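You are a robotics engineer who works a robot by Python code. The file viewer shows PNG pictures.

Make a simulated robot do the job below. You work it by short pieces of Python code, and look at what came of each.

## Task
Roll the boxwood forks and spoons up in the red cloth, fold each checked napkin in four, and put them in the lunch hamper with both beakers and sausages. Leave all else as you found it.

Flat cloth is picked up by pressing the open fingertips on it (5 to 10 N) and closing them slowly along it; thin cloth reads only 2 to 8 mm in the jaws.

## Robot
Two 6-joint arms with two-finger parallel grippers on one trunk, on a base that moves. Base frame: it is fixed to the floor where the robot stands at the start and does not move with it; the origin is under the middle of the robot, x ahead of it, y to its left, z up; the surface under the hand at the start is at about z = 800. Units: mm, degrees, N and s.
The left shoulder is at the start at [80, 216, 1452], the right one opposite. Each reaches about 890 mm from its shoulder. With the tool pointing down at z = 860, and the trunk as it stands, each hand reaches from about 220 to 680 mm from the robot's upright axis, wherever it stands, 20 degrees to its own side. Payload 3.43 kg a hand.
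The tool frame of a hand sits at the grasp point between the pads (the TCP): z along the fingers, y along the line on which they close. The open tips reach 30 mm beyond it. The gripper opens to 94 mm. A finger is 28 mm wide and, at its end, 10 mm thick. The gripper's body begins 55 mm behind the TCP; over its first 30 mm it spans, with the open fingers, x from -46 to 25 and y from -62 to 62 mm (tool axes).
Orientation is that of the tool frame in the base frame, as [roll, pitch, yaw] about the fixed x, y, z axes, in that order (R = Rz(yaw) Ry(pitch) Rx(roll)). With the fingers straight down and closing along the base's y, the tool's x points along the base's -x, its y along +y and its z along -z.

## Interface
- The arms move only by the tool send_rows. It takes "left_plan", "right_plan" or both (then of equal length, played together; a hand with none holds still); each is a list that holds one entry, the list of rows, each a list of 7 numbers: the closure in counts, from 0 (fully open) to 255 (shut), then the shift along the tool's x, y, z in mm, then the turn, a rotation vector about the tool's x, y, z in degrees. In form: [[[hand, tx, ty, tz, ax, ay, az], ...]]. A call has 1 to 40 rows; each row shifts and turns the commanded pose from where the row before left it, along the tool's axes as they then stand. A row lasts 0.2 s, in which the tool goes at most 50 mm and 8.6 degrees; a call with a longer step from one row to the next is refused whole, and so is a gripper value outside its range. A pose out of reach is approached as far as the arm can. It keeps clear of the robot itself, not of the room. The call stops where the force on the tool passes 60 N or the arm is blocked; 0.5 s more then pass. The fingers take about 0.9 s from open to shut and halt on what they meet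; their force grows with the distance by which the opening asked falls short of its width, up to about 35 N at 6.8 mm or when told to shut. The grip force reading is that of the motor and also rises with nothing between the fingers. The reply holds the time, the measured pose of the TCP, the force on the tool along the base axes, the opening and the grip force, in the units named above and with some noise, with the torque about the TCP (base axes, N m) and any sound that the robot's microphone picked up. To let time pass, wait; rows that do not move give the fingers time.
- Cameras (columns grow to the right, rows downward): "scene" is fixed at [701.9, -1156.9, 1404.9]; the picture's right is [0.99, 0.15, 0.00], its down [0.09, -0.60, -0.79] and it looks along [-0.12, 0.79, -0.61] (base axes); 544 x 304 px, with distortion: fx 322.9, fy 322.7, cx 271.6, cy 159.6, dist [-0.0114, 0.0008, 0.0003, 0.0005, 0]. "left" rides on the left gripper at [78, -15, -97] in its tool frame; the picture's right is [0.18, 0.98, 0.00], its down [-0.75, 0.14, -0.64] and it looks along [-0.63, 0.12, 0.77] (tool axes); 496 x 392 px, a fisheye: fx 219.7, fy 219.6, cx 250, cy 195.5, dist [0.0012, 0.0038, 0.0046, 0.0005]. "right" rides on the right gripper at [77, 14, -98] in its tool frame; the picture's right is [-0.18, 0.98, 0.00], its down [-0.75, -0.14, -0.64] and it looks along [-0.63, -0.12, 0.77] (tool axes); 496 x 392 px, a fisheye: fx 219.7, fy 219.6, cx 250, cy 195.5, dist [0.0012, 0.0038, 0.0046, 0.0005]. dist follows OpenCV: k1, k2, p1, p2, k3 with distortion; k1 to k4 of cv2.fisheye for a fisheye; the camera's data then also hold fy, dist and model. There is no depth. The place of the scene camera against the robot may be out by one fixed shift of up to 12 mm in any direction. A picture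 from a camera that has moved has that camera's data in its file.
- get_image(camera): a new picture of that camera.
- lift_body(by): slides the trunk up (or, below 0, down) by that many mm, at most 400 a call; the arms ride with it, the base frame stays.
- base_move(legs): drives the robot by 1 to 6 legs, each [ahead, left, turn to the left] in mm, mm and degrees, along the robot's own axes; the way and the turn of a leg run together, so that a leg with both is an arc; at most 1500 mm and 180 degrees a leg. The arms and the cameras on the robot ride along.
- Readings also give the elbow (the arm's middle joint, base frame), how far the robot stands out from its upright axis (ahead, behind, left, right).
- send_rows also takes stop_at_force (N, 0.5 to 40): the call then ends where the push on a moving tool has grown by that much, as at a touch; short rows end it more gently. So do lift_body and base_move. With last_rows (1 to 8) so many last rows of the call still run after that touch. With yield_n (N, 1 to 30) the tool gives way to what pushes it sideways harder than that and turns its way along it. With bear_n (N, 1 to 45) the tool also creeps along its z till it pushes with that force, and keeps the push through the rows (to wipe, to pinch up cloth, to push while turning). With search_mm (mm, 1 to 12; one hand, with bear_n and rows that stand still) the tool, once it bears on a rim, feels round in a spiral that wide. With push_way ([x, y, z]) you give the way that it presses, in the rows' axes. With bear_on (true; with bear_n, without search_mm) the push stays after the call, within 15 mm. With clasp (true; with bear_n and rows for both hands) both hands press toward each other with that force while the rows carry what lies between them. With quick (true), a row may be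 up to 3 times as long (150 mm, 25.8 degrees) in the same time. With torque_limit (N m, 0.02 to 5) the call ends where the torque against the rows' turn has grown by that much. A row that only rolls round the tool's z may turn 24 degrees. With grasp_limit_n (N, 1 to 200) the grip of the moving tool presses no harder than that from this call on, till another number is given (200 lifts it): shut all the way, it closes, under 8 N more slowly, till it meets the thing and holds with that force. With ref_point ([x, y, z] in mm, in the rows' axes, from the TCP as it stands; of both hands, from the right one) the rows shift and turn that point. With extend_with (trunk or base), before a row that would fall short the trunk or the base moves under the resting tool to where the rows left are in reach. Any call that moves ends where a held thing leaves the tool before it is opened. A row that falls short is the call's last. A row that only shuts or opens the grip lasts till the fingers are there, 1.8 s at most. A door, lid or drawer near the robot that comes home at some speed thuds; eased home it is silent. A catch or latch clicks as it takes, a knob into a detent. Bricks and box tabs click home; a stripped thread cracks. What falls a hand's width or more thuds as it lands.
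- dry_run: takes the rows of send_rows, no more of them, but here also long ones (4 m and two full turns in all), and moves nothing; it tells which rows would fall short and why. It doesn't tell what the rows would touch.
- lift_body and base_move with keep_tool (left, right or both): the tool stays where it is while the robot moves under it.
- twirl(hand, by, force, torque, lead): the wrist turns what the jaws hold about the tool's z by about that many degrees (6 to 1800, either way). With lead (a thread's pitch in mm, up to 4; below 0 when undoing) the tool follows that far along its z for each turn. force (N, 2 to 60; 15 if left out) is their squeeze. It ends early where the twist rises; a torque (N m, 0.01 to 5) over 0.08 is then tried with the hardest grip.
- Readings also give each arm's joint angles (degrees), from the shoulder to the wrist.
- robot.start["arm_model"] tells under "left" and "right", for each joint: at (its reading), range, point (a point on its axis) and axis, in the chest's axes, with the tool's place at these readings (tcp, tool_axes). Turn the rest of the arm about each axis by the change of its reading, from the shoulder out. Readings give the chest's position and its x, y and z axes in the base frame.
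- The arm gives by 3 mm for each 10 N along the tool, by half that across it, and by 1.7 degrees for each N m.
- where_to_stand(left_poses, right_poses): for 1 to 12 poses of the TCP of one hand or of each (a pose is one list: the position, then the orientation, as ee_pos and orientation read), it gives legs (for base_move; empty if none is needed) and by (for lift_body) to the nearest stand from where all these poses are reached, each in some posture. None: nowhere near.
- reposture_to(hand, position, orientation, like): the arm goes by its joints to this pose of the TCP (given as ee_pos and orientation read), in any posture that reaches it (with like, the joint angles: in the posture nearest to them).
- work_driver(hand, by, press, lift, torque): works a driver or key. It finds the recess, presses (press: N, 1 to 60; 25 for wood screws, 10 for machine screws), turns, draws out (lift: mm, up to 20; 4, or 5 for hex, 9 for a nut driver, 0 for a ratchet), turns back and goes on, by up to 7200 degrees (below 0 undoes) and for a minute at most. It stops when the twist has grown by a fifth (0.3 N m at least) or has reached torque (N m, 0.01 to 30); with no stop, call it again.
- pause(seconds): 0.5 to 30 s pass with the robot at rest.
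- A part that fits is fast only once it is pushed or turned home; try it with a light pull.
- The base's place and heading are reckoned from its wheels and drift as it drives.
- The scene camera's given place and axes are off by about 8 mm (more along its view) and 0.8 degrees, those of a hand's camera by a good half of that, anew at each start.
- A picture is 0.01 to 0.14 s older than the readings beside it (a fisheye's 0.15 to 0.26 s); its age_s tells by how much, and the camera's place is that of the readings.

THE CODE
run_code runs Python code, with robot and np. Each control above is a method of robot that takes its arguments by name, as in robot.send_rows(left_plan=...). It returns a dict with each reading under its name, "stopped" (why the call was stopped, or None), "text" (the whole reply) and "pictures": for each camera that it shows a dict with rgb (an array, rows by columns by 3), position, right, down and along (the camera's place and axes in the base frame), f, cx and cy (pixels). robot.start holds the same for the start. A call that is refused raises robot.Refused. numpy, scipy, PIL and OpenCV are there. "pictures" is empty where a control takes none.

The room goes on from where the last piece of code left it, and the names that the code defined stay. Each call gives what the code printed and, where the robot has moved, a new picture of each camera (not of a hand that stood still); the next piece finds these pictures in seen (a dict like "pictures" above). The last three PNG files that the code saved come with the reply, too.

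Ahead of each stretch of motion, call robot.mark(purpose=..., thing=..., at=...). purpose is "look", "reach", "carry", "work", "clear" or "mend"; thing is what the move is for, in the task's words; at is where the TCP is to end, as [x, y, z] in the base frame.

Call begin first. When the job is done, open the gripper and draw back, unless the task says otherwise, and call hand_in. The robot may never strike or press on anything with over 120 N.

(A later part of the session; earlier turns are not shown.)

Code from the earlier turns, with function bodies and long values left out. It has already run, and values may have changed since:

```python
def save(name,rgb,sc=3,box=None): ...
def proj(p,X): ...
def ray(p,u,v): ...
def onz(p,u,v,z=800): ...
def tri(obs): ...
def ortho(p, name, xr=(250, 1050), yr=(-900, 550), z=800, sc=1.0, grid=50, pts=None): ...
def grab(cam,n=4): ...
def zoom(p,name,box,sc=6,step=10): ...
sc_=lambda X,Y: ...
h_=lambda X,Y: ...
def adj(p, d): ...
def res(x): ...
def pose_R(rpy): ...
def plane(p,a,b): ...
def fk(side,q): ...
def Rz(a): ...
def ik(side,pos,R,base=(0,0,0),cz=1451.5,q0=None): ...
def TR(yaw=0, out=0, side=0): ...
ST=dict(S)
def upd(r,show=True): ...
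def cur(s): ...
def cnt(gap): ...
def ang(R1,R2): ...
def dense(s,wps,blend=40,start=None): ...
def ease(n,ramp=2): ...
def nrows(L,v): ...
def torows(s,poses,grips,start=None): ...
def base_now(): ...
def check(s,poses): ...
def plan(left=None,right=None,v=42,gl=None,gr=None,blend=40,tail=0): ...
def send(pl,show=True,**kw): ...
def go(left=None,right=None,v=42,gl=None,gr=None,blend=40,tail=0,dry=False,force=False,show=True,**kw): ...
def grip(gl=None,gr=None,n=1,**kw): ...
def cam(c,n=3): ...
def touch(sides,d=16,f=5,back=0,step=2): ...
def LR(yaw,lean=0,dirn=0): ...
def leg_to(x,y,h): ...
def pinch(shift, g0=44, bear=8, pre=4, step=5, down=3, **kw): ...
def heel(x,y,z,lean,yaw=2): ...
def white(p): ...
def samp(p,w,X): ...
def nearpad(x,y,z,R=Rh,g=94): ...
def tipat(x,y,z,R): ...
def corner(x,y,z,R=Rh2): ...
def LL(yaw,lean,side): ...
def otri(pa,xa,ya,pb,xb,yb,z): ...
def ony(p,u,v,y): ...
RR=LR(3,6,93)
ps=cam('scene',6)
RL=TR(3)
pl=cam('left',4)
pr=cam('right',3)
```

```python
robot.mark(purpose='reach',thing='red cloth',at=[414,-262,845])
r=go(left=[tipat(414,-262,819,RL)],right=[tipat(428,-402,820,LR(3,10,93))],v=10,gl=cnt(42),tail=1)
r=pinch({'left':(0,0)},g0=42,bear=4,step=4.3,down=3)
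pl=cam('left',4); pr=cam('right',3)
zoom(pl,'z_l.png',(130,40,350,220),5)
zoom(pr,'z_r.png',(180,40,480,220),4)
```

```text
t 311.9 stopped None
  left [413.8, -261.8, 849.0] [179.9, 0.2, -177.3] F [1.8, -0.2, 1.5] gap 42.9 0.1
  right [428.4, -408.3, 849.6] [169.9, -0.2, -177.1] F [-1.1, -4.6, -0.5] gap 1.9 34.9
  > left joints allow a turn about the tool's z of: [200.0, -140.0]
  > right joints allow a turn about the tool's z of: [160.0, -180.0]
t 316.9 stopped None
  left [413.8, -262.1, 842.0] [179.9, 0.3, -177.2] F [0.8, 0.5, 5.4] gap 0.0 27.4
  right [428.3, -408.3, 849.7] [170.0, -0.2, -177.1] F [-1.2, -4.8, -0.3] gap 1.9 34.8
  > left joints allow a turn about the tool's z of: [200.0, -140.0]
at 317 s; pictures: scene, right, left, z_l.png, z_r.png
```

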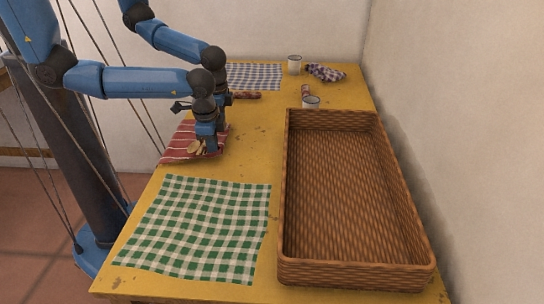

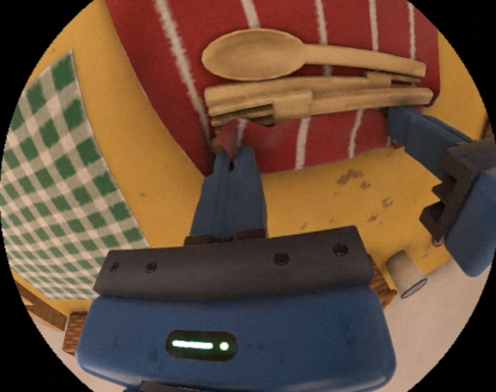

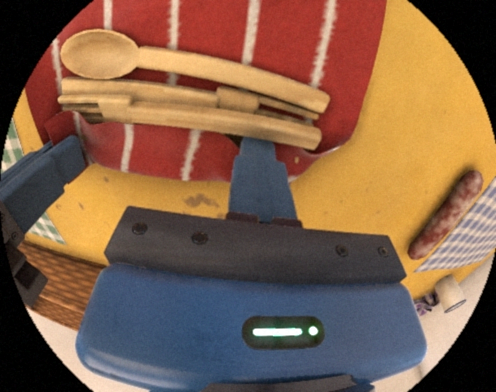

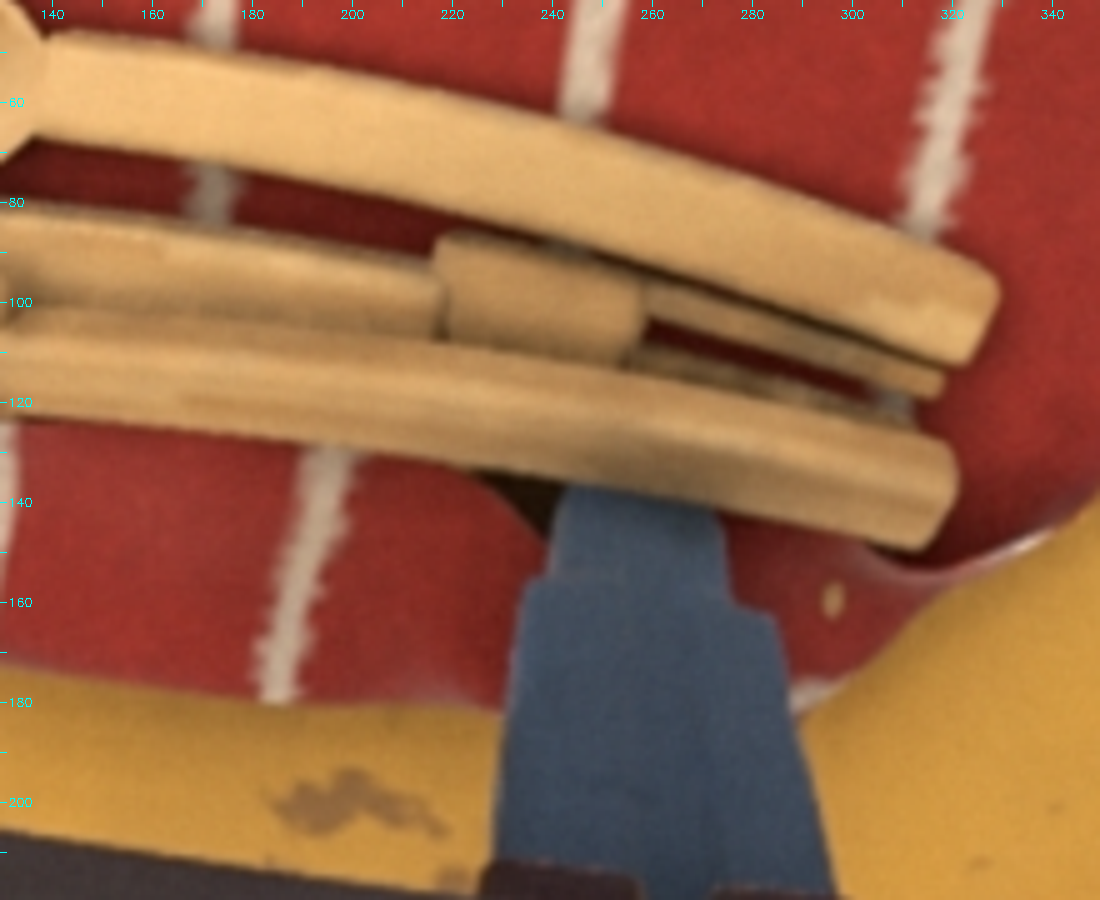

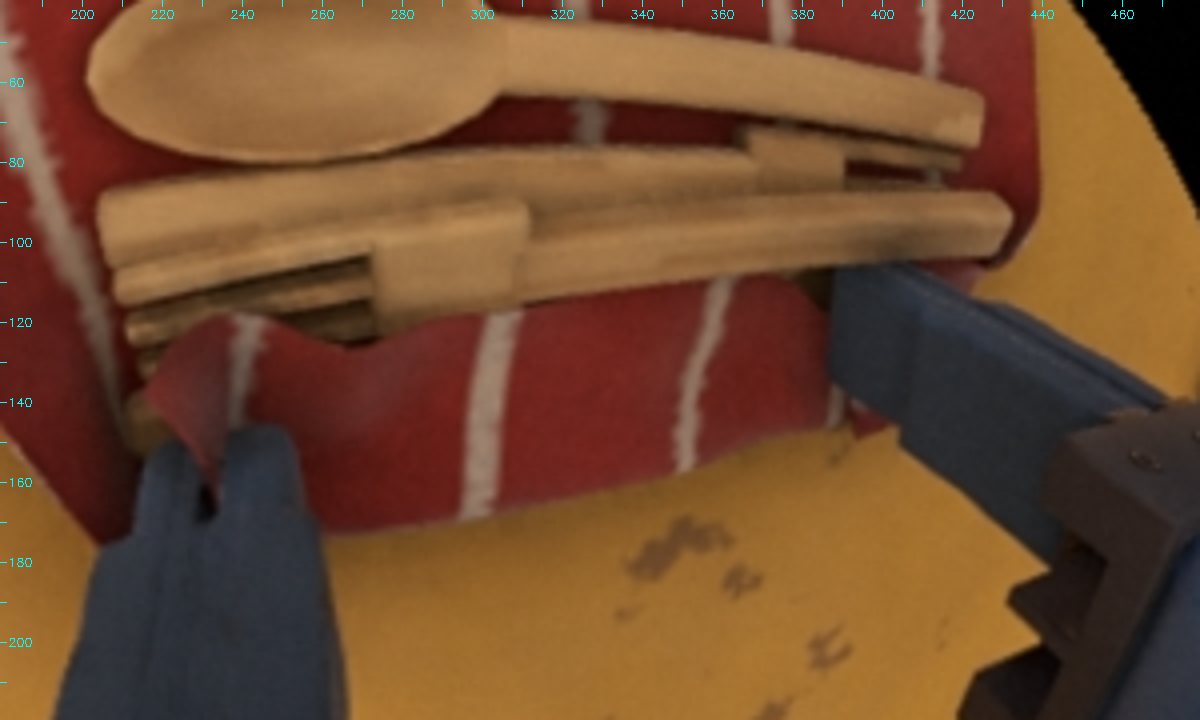

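```python
robot.mark(purpose='mend',thing='red cloth',at=[480,-415,868])
RR=LR(3,40,183)
r=go(left=[tipat(420,-258,840,TR(-10)),tipat(440,-250,872,TR(-70))],right=[tipat(440,-412,838,LR(3,15,183)),tipat(458,-418,850,RR)],v=12,blend=10,gl=lambda u:cnt(36*min(1,2*u)),tail=1)
pl=cam('left',3); pr=cam('right',3); ps=cam('scene',6)
zoom(ps,'z_s.png',(150,100,260,175),9)
zoom(pl,'z_l.png',(110,60,350,240),5)
zoom(pr,'z_r.png',(160,40,480,260),4)
```

```text
t 324.2 stopped None
  left [440.1, -249.6, 900.8] [-179.9, -0.1, 109.8] F [0.9, -1.5, -1.5] gap 35.8 0.0
  right [476.2, -417.1, 873.1] [179.9, -39.8, -177.0] F [-1.0, -0.2, -0.1] gap 1.9 34.6
  > left joints allow a turn about the tool's z of: [120.0, -220.0]
  > right joints allow a turn about the tool's z of: [160.0, -180.0]
at 324 s; pictures: scene, right, left, z_s.png, z_l.png, z_r.png
```

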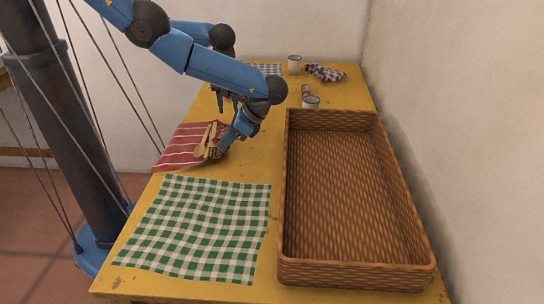

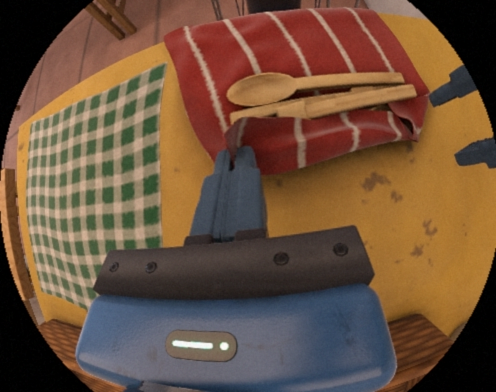

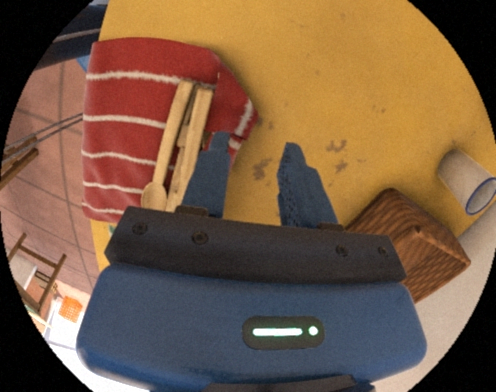

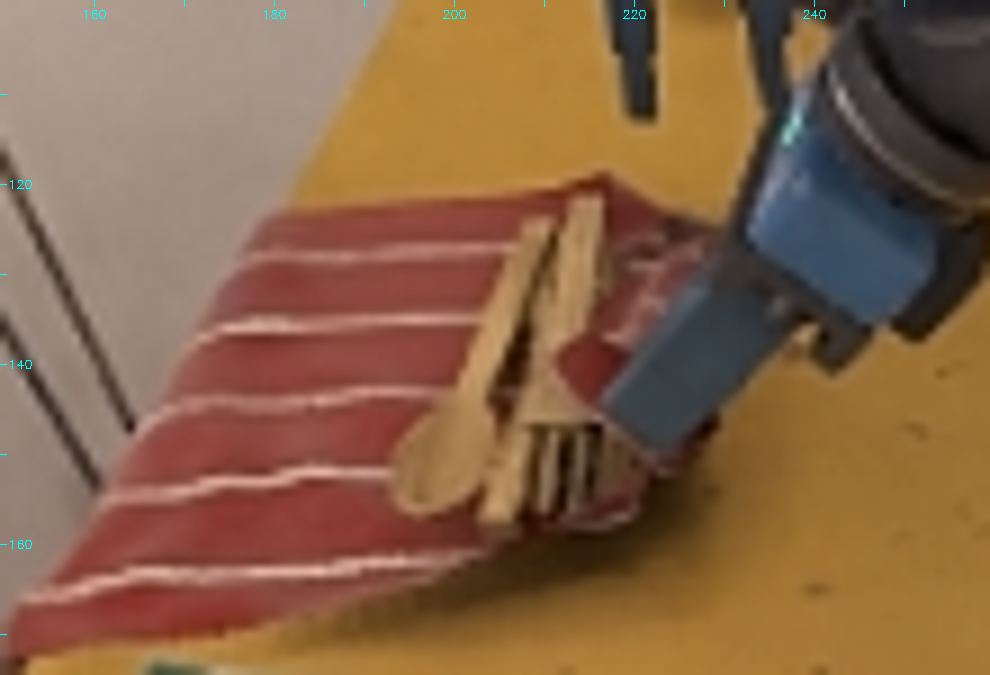

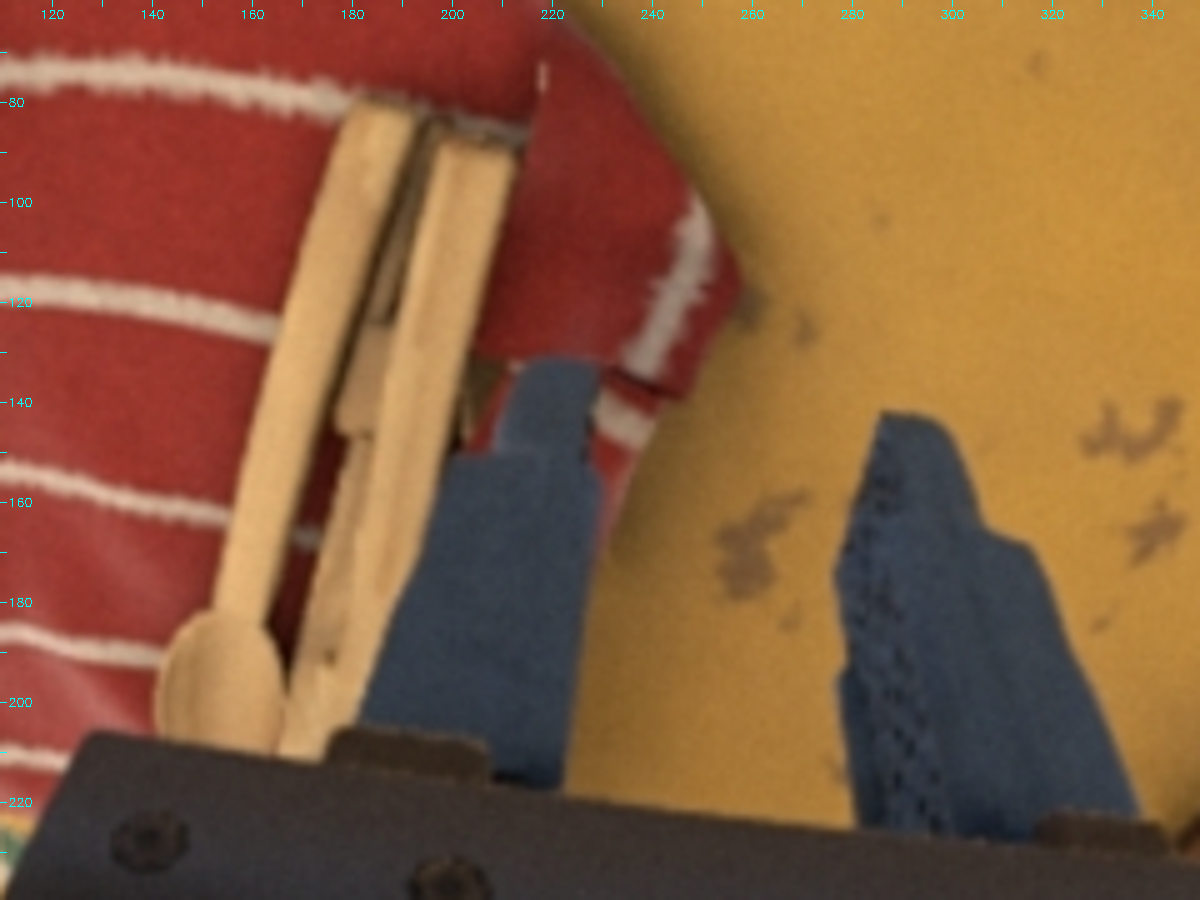

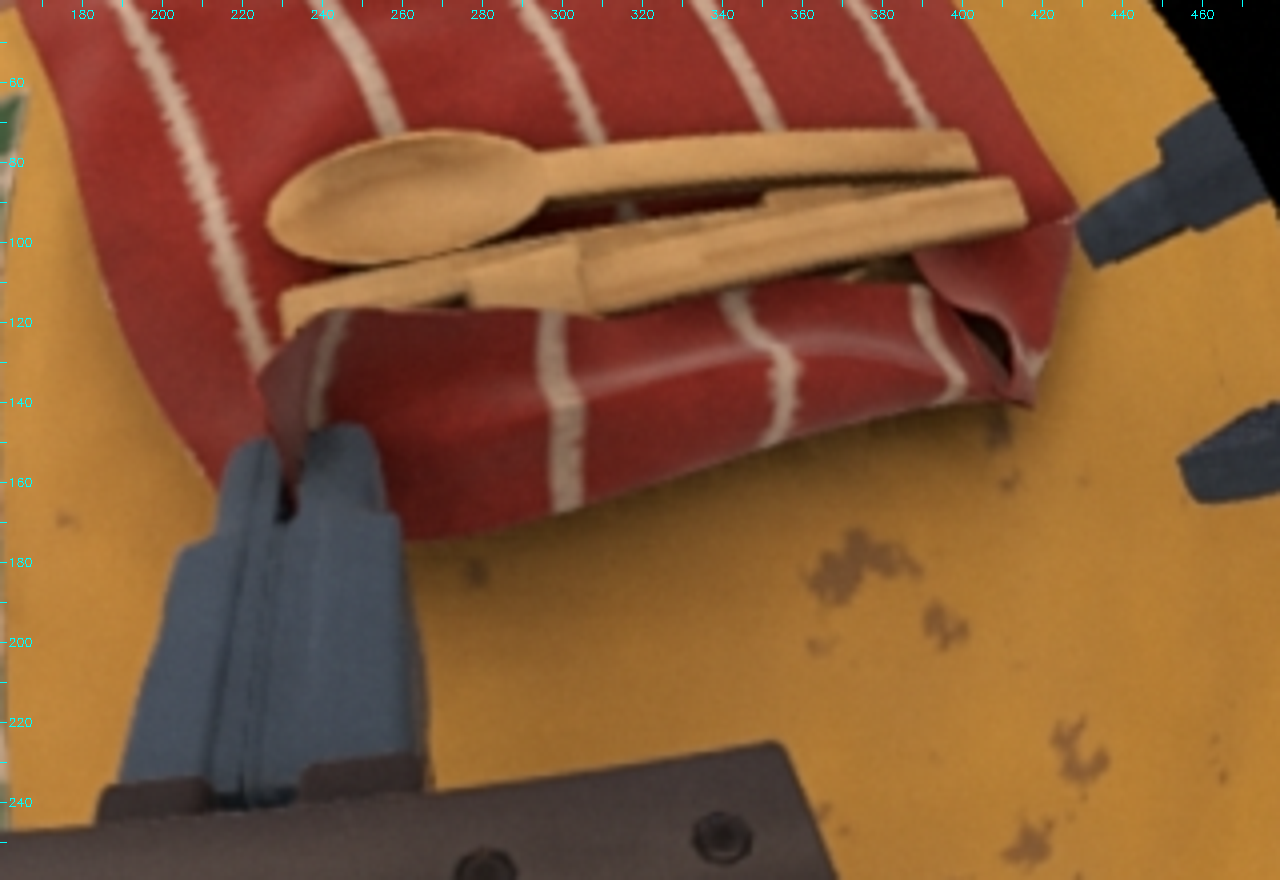

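```python
print('s1 edge',tri([(pl,237,134),(pr,414,128.5)]))
print('apex',tri([(pl,248,139),(pr,417,141)]))
print('Ledge fold',tri([(pl,218,72),(pr,427.5,94),(ps,216.5,119)]))
print('s2 edge',tri([(pl,229,140),(pr,389,111)]))
print('fork1 end',tri([(pl,204,89),(pr,413,89),(ps,214.5,121.7)]))
print('spoon2 end',tri([(pl,187,81),(pr,401,76),(ps,209.5,124)]))
print('spoon2 bowl tip',tri([(pr,226.5,95),(ps,196,156.5)]))
print('fork2 end',tri([(pr,230,116),(ps,204.5,157.5)]))
print('corner',tri([(pr,224.5,135),(ps,211,139)]))
for nm,u,v in [('nearL',181,123),('nearR',150.5,168),('green',166,173.3)]: print(nm,onz(ps,u,v,802))
ortho(pl,'o_l.png',(250,500),(-480,-170),808,3.2,20)
ortho(pr,'o_r.png',(250,500),(-520,-190),808,3.2,20)
```

```text
s1 edge (array([ 429.32392415, -258.90867485,  824.73651054]), [array([2. , 0.3]), array([-0.8, -1.6])])
apex (array([ 440.69885647, -258.26998776,  824.66724338]), [array([2.7, 0.5]), array([-1.2, -2.3])])
Ledge fold (array([ 388.31050911, -220.4692792 ,  815.38206737]), [array([ 0.1, -0.2]), array([-0.8, -0.5]), array([ 0.2, -0.1])])
s2 edge (array([ 418.62587736, -275.47935212,  816.39565221]), [array([-8.4, -0.3]), array([4. , 7.2])])
fork1 end (array([ 384.92431605, -239.14237461,  815.04109185]), [array([0.6, 0. ]), array([-0.1,  0.3]), array([-0.2, -0.1])])
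spoon2 end (array([ 366.38162203, -242.3069905 ,  805.79438924]), [array([-0.4,  0.3]), array([0.8, 1.4]), array([-0.4,  0. ])])
spoon2 bowl tip (array([ 383.28077552, -432.15162918,  809.38047923]), [array([0.1, 0.6]), array([-0.2, -0.1])])
fork2 end (array([ 406.82135553, -430.26410993,  807.39329798]), [array([0.6, 2.4]), array([-0.8, -0.3])])
corner (array([ 437.87154517, -424.40954102,  870.80715203]), [array([-1.3, -4.6]), array([1. , 0.3])])
nearL [ 264.93259852 -243.49302784  802.        ]
nearR [ 267.73115438 -494.68276203  802.        ]
green [ 321.41721013 -510.95478436  802.        ]
at 324 s; pictures: o_l.png, o_r.png
```

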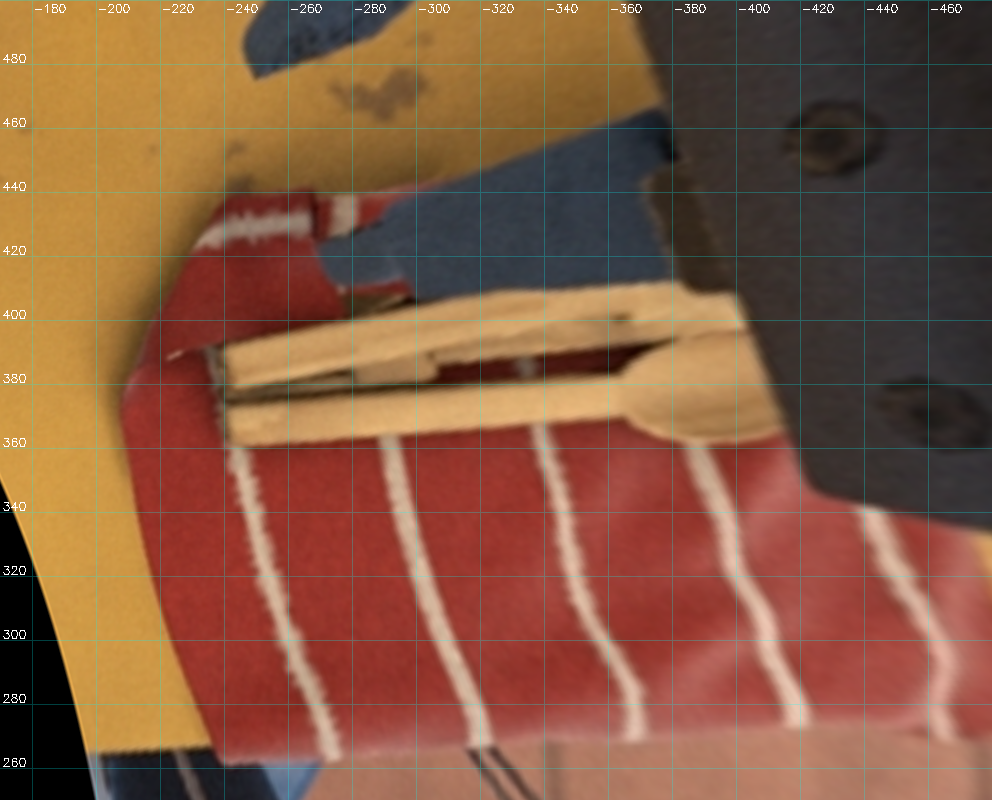

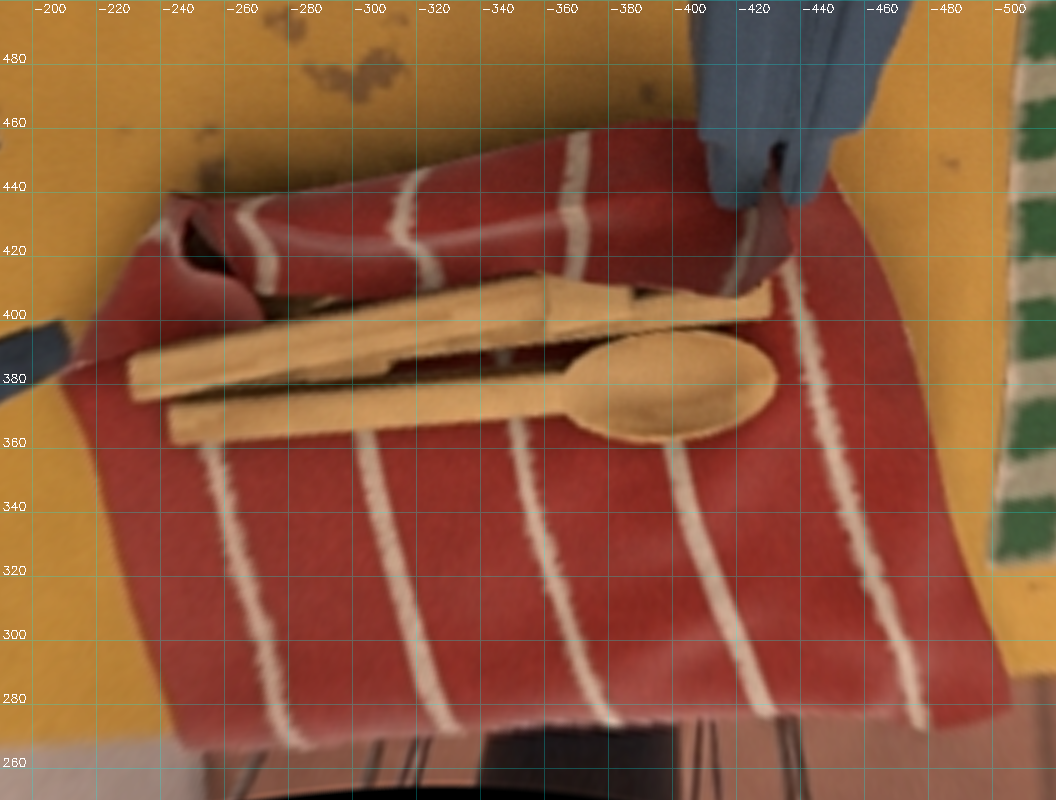

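```python
RL=LR(-80,14,190)
robot.mark(purpose='reach',thing='red cloth',at=[444,-292,840])
r=go(left=[tipat(439,-290,845,RL),tipat(438,-293,812,RL)],v=18,blend=12,gl=cnt(36),tail=1)
pl=cam('left',3); pr=cam('right',3)
zoom(pr,'z_r0.png',(260,60,460,220),5)
fz=ST['left_wrist_force'][2]
if fz<10:
    r=grip(gl=255)
    pl=cam('left',3); pr=cam('right',3)
    zoom(pl,'z_l.png',(150,60,350,220),5)
    zoom(pr,'z_r.png',(260,60,460,220),5)
```

```text
t 326.5 stopped None
  left [445.0, -292.3, 840.7] [-166.2, -0.1, 100.3] F [2.0, -0.9, 1.8] gap 35.8 0.0
  right [476.8, -417.2, 873.5] [179.9, -39.7, -177.1] F [-0.7, -1.0, -0.1] gap 1.9 34.7
  > left joints allow a turn about the tool's z of: [110.0, -220.0]
t 327.6 stopped None
  left [445.3, -292.4, 842.0] [-166.2, -0.1, 100.3] F [1.7, -0.9, 2.0] gap 1.9 34.4
  right [476.8, -416.9, 873.4] [179.9, -39.7, -177.0] F [-0.6, -0.4, -0.2] gap 1.9 34.6
  > left joints allow a turn about the tool's z of: [110.0, -220.0]
at 328 s; pictures: scene, left, z_r0.png, z_l.png, z_r.png
```

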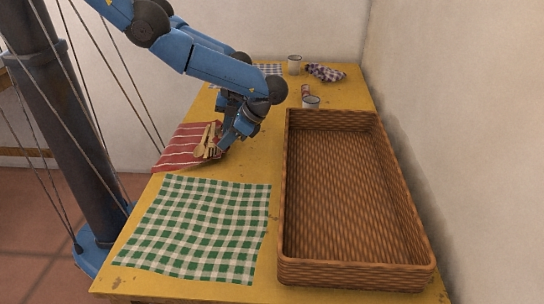

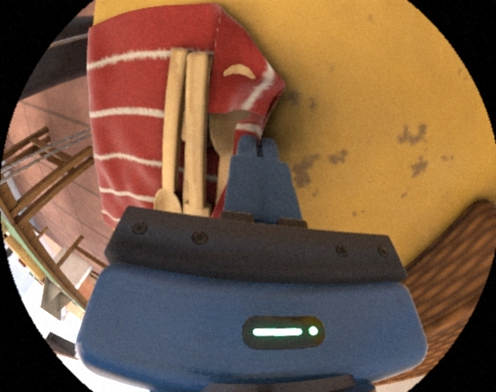

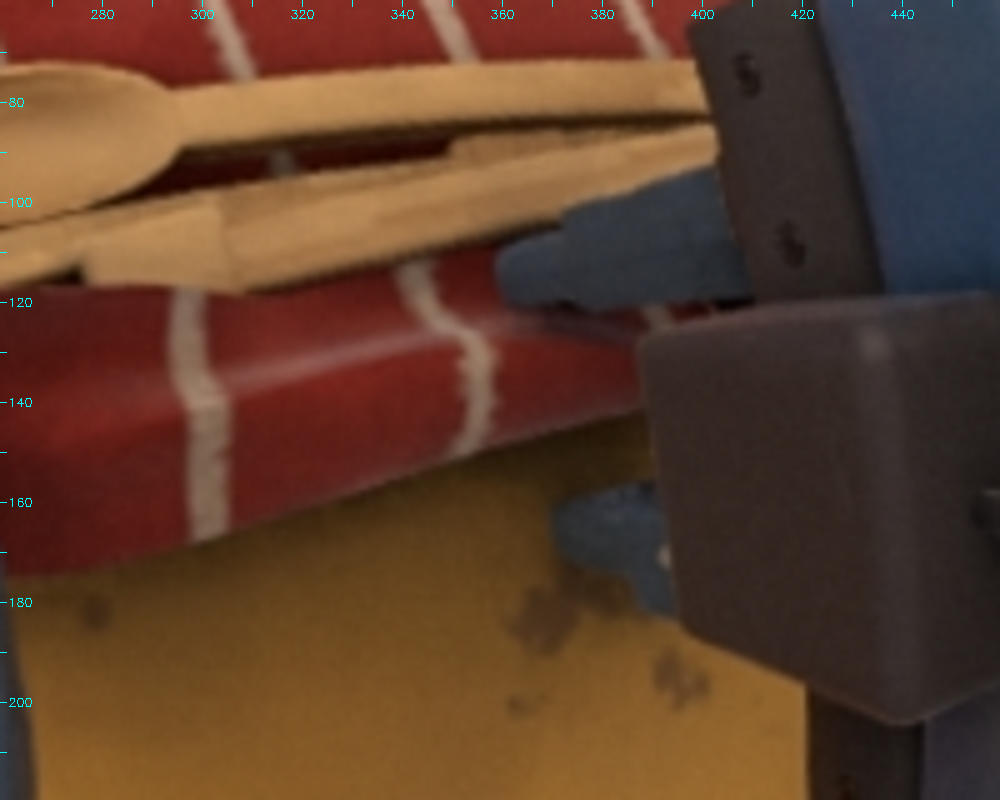

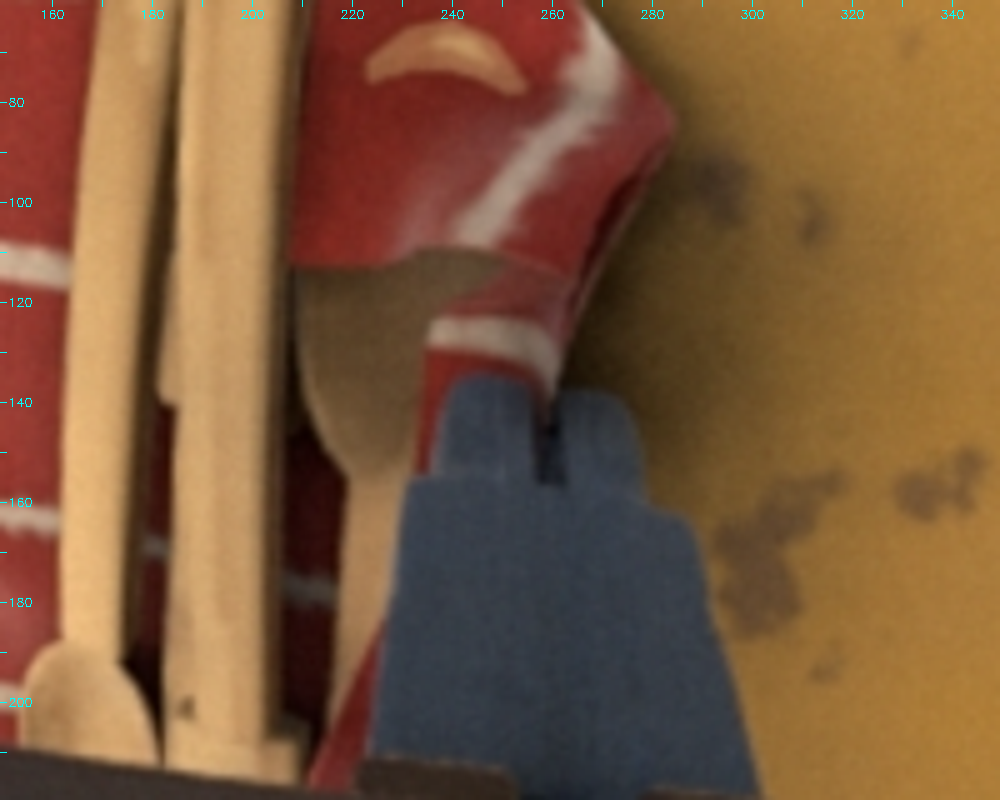

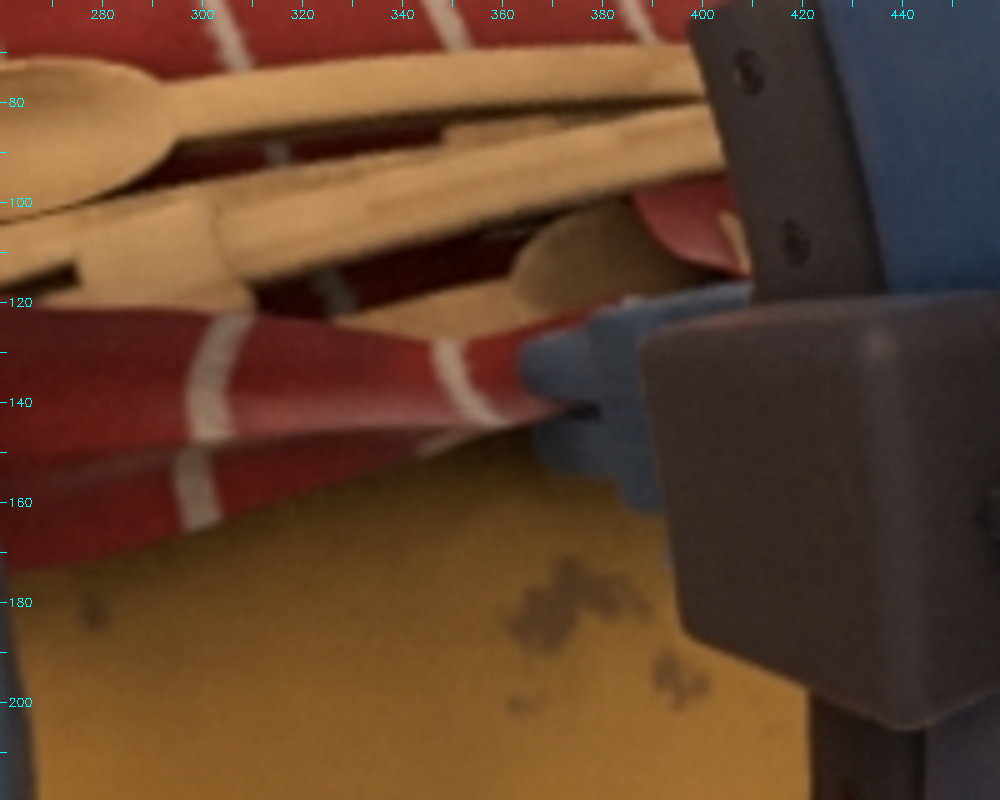

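```python
robot.mark(purpose='work',thing='red cloth',at=[548,-284,846])
RL=TR(-84); RR=TR(4)
r=go(left=[tipat(465,-291,818,LR(-82,8,186)),tipat(548,-284,816,RL)],right=[tipat(474,-416,828,LR(3,22,183)),tipat(553,-409,816,RR)],v=14,blend=15,tail=1)
pl=cam('left',3); pr=cam('right',3); ps=cam('scene',6)
zoom(ps,'z_s.png',(150,100,280,180),8)
ortho(ps,'o_s.png',(250,600),(-520,-170),803,2.8,20)
zoom(pl,'z_l.png',(90,20,350,240),4)
```

```text
t 332.2 stopped None
  left [548.1, -283.6, 845.0] [-179.8, 0.1, 95.9] F [-0.3, -1.9, 0.6] gap 1.9 35.6
  right [553.3, -408.7, 846.1] [-180.0, -0.1, -175.9] F [-0.5, -3.9, 2.6] gap 1.9 35.1
  > left joints allow a turn about the tool's z of: [110.0, -230.0]
  > right joints allow a turn about the tool's z of: [160.0, -180.0]
at 332 s; pictures: scene, right, left, z_s.png, o_s.png, z_l.png
```

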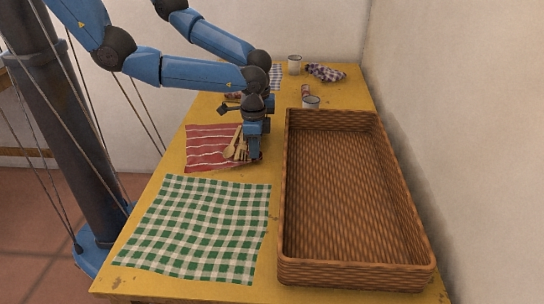

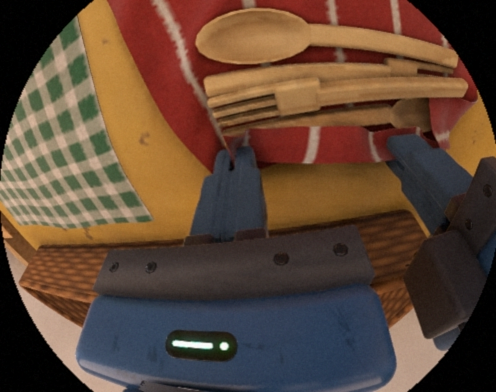

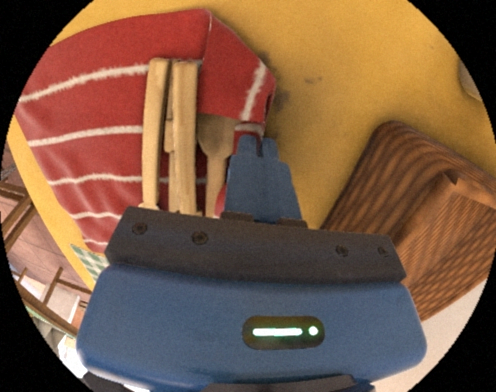

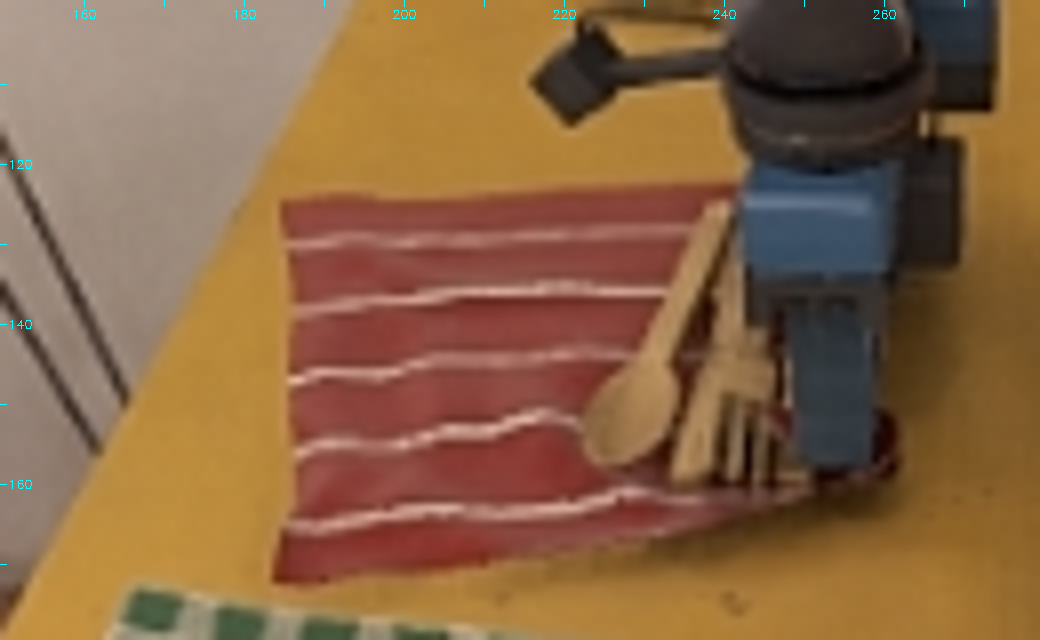

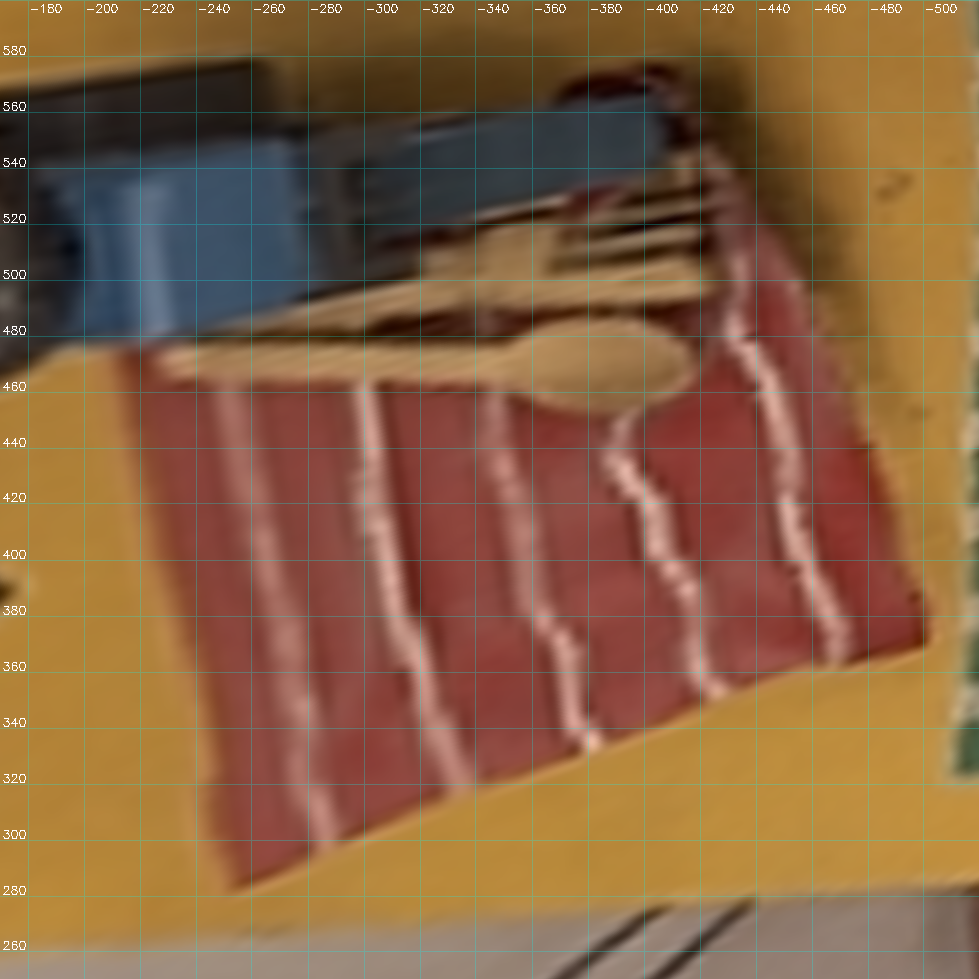

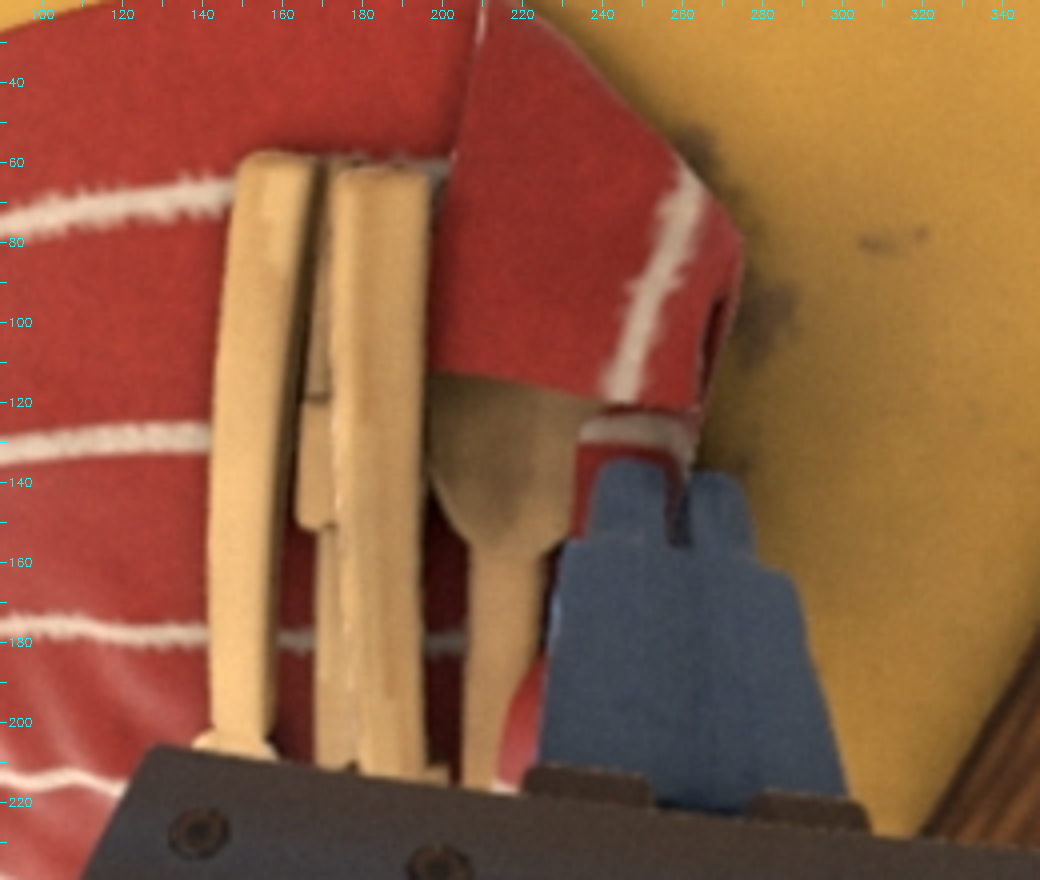

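```python
robot.mark(purpose='work',thing='red cloth',at=[487,-293,860])
RL=LR(-78,15,12); RR=TR(10)
L=[tipat(541,-286,836,TR(-82)),tipat(518,-290,844,LR(-80,8,10)),tipat(494,-294,834,RL)]
R=[tipat(545,-412,842,TR(6)),tipat(520,-417,850,TR(8)),tipat(492,-421,832,RR)]
r=go(left=L,right=R,v=10,blend=12,tail=1)
pl=cam('left',3); pr=cam('right',3); ps=cam('scene',6)
zoom(ps,'z_s.png',(170,100,280,180),9)
zoom(pr,'z_r.png',(130,20,450,240),4)
zoom(pl,'z_l.png',(130,20,390,240),4)
```

```text
t 335.5 stopped None
  left [486.4, -296.0, 862.7] [165.3, 0.1, 102.0] F [2.7, -1.2, 2.0] gap 1.9 34.9
  right [491.2, -420.7, 861.7] [-179.9, -0.1, -169.9] F [2.9, -0.3, 1.5] gap 1.9 34.3
  > left joints allow a turn about the tool's z of: [120.0, -210.0]
  > right joints allow a turn about the tool's z of: [160.0, -170.0]
at 336 s; pictures: scene, right, left, z_s.png, z_r.png, z_l.png
```

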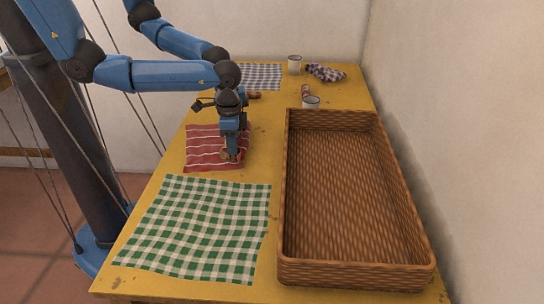

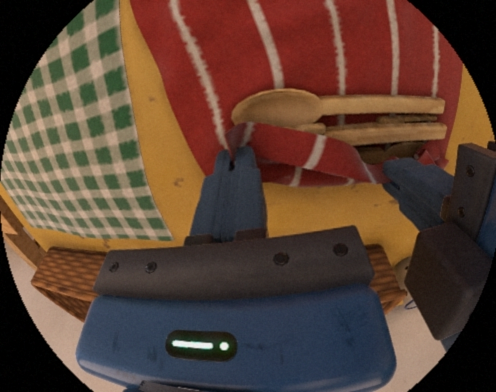

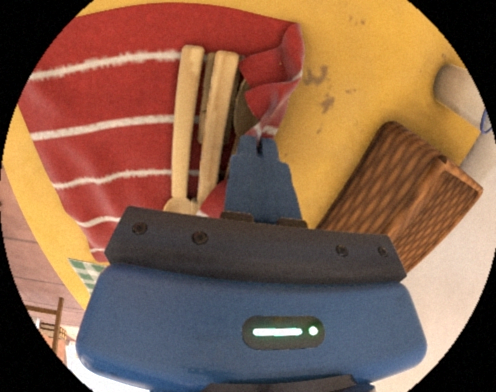

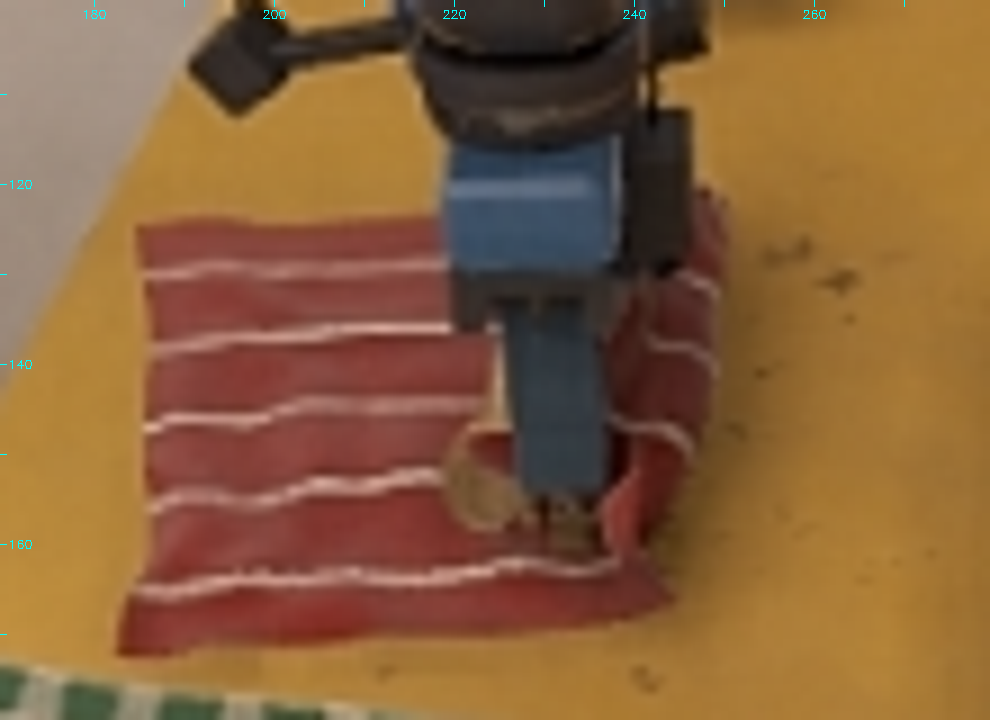

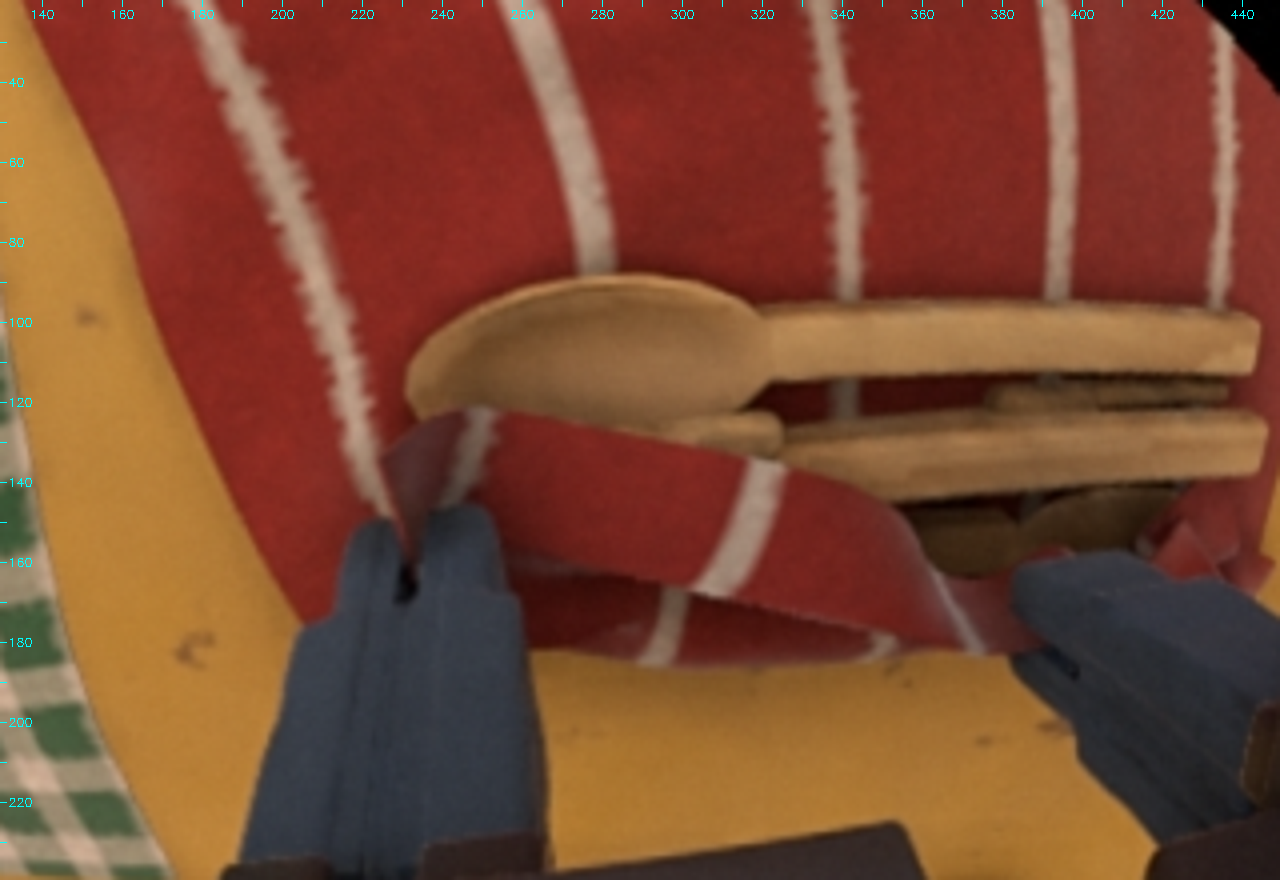

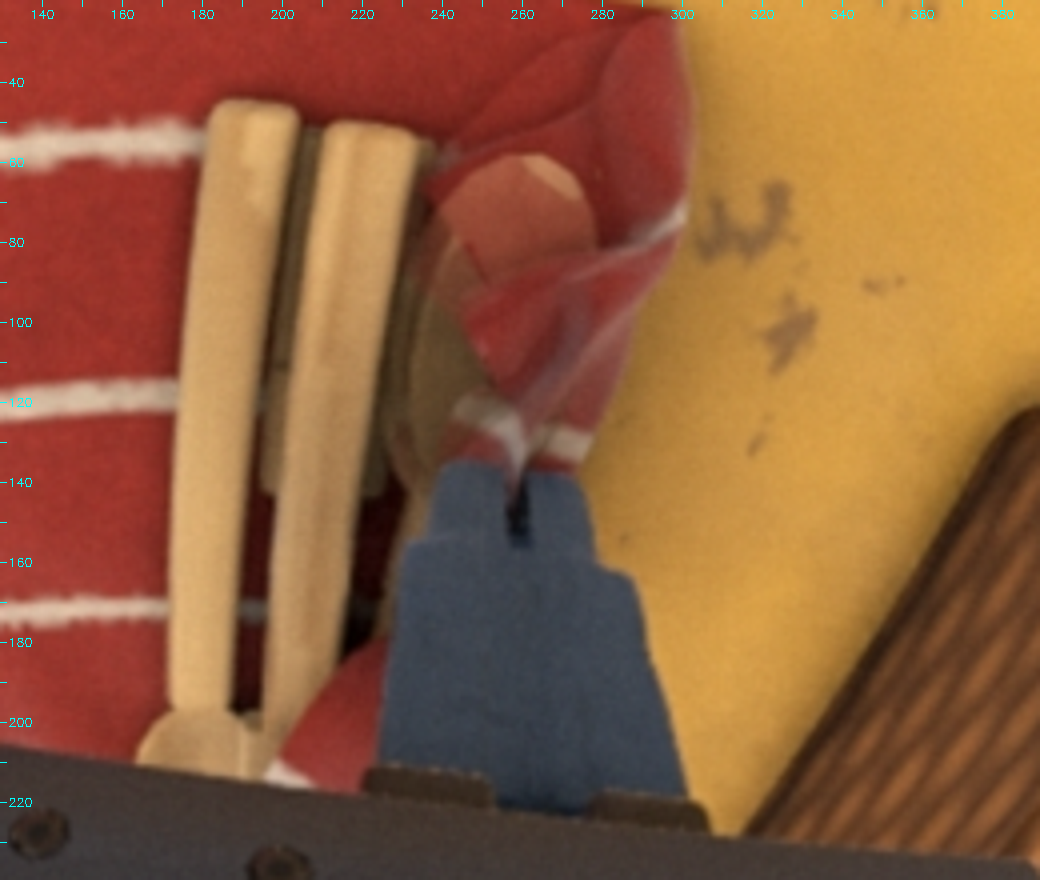

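```python
pl=cam('left',3); pr=cam('right',3)
zoom(pl,'z_l.png',(130,0,390,220),4)
ortho(pr,'o_r.png',(380,560),(-490,-190),812,3.4,20)
ortho(pl,'o_l.png',(380,560),(-420,-170),812,3.4,20)
```

```text
at 336 s; pictures: z_l.png, o_r.png, o_l.png
```

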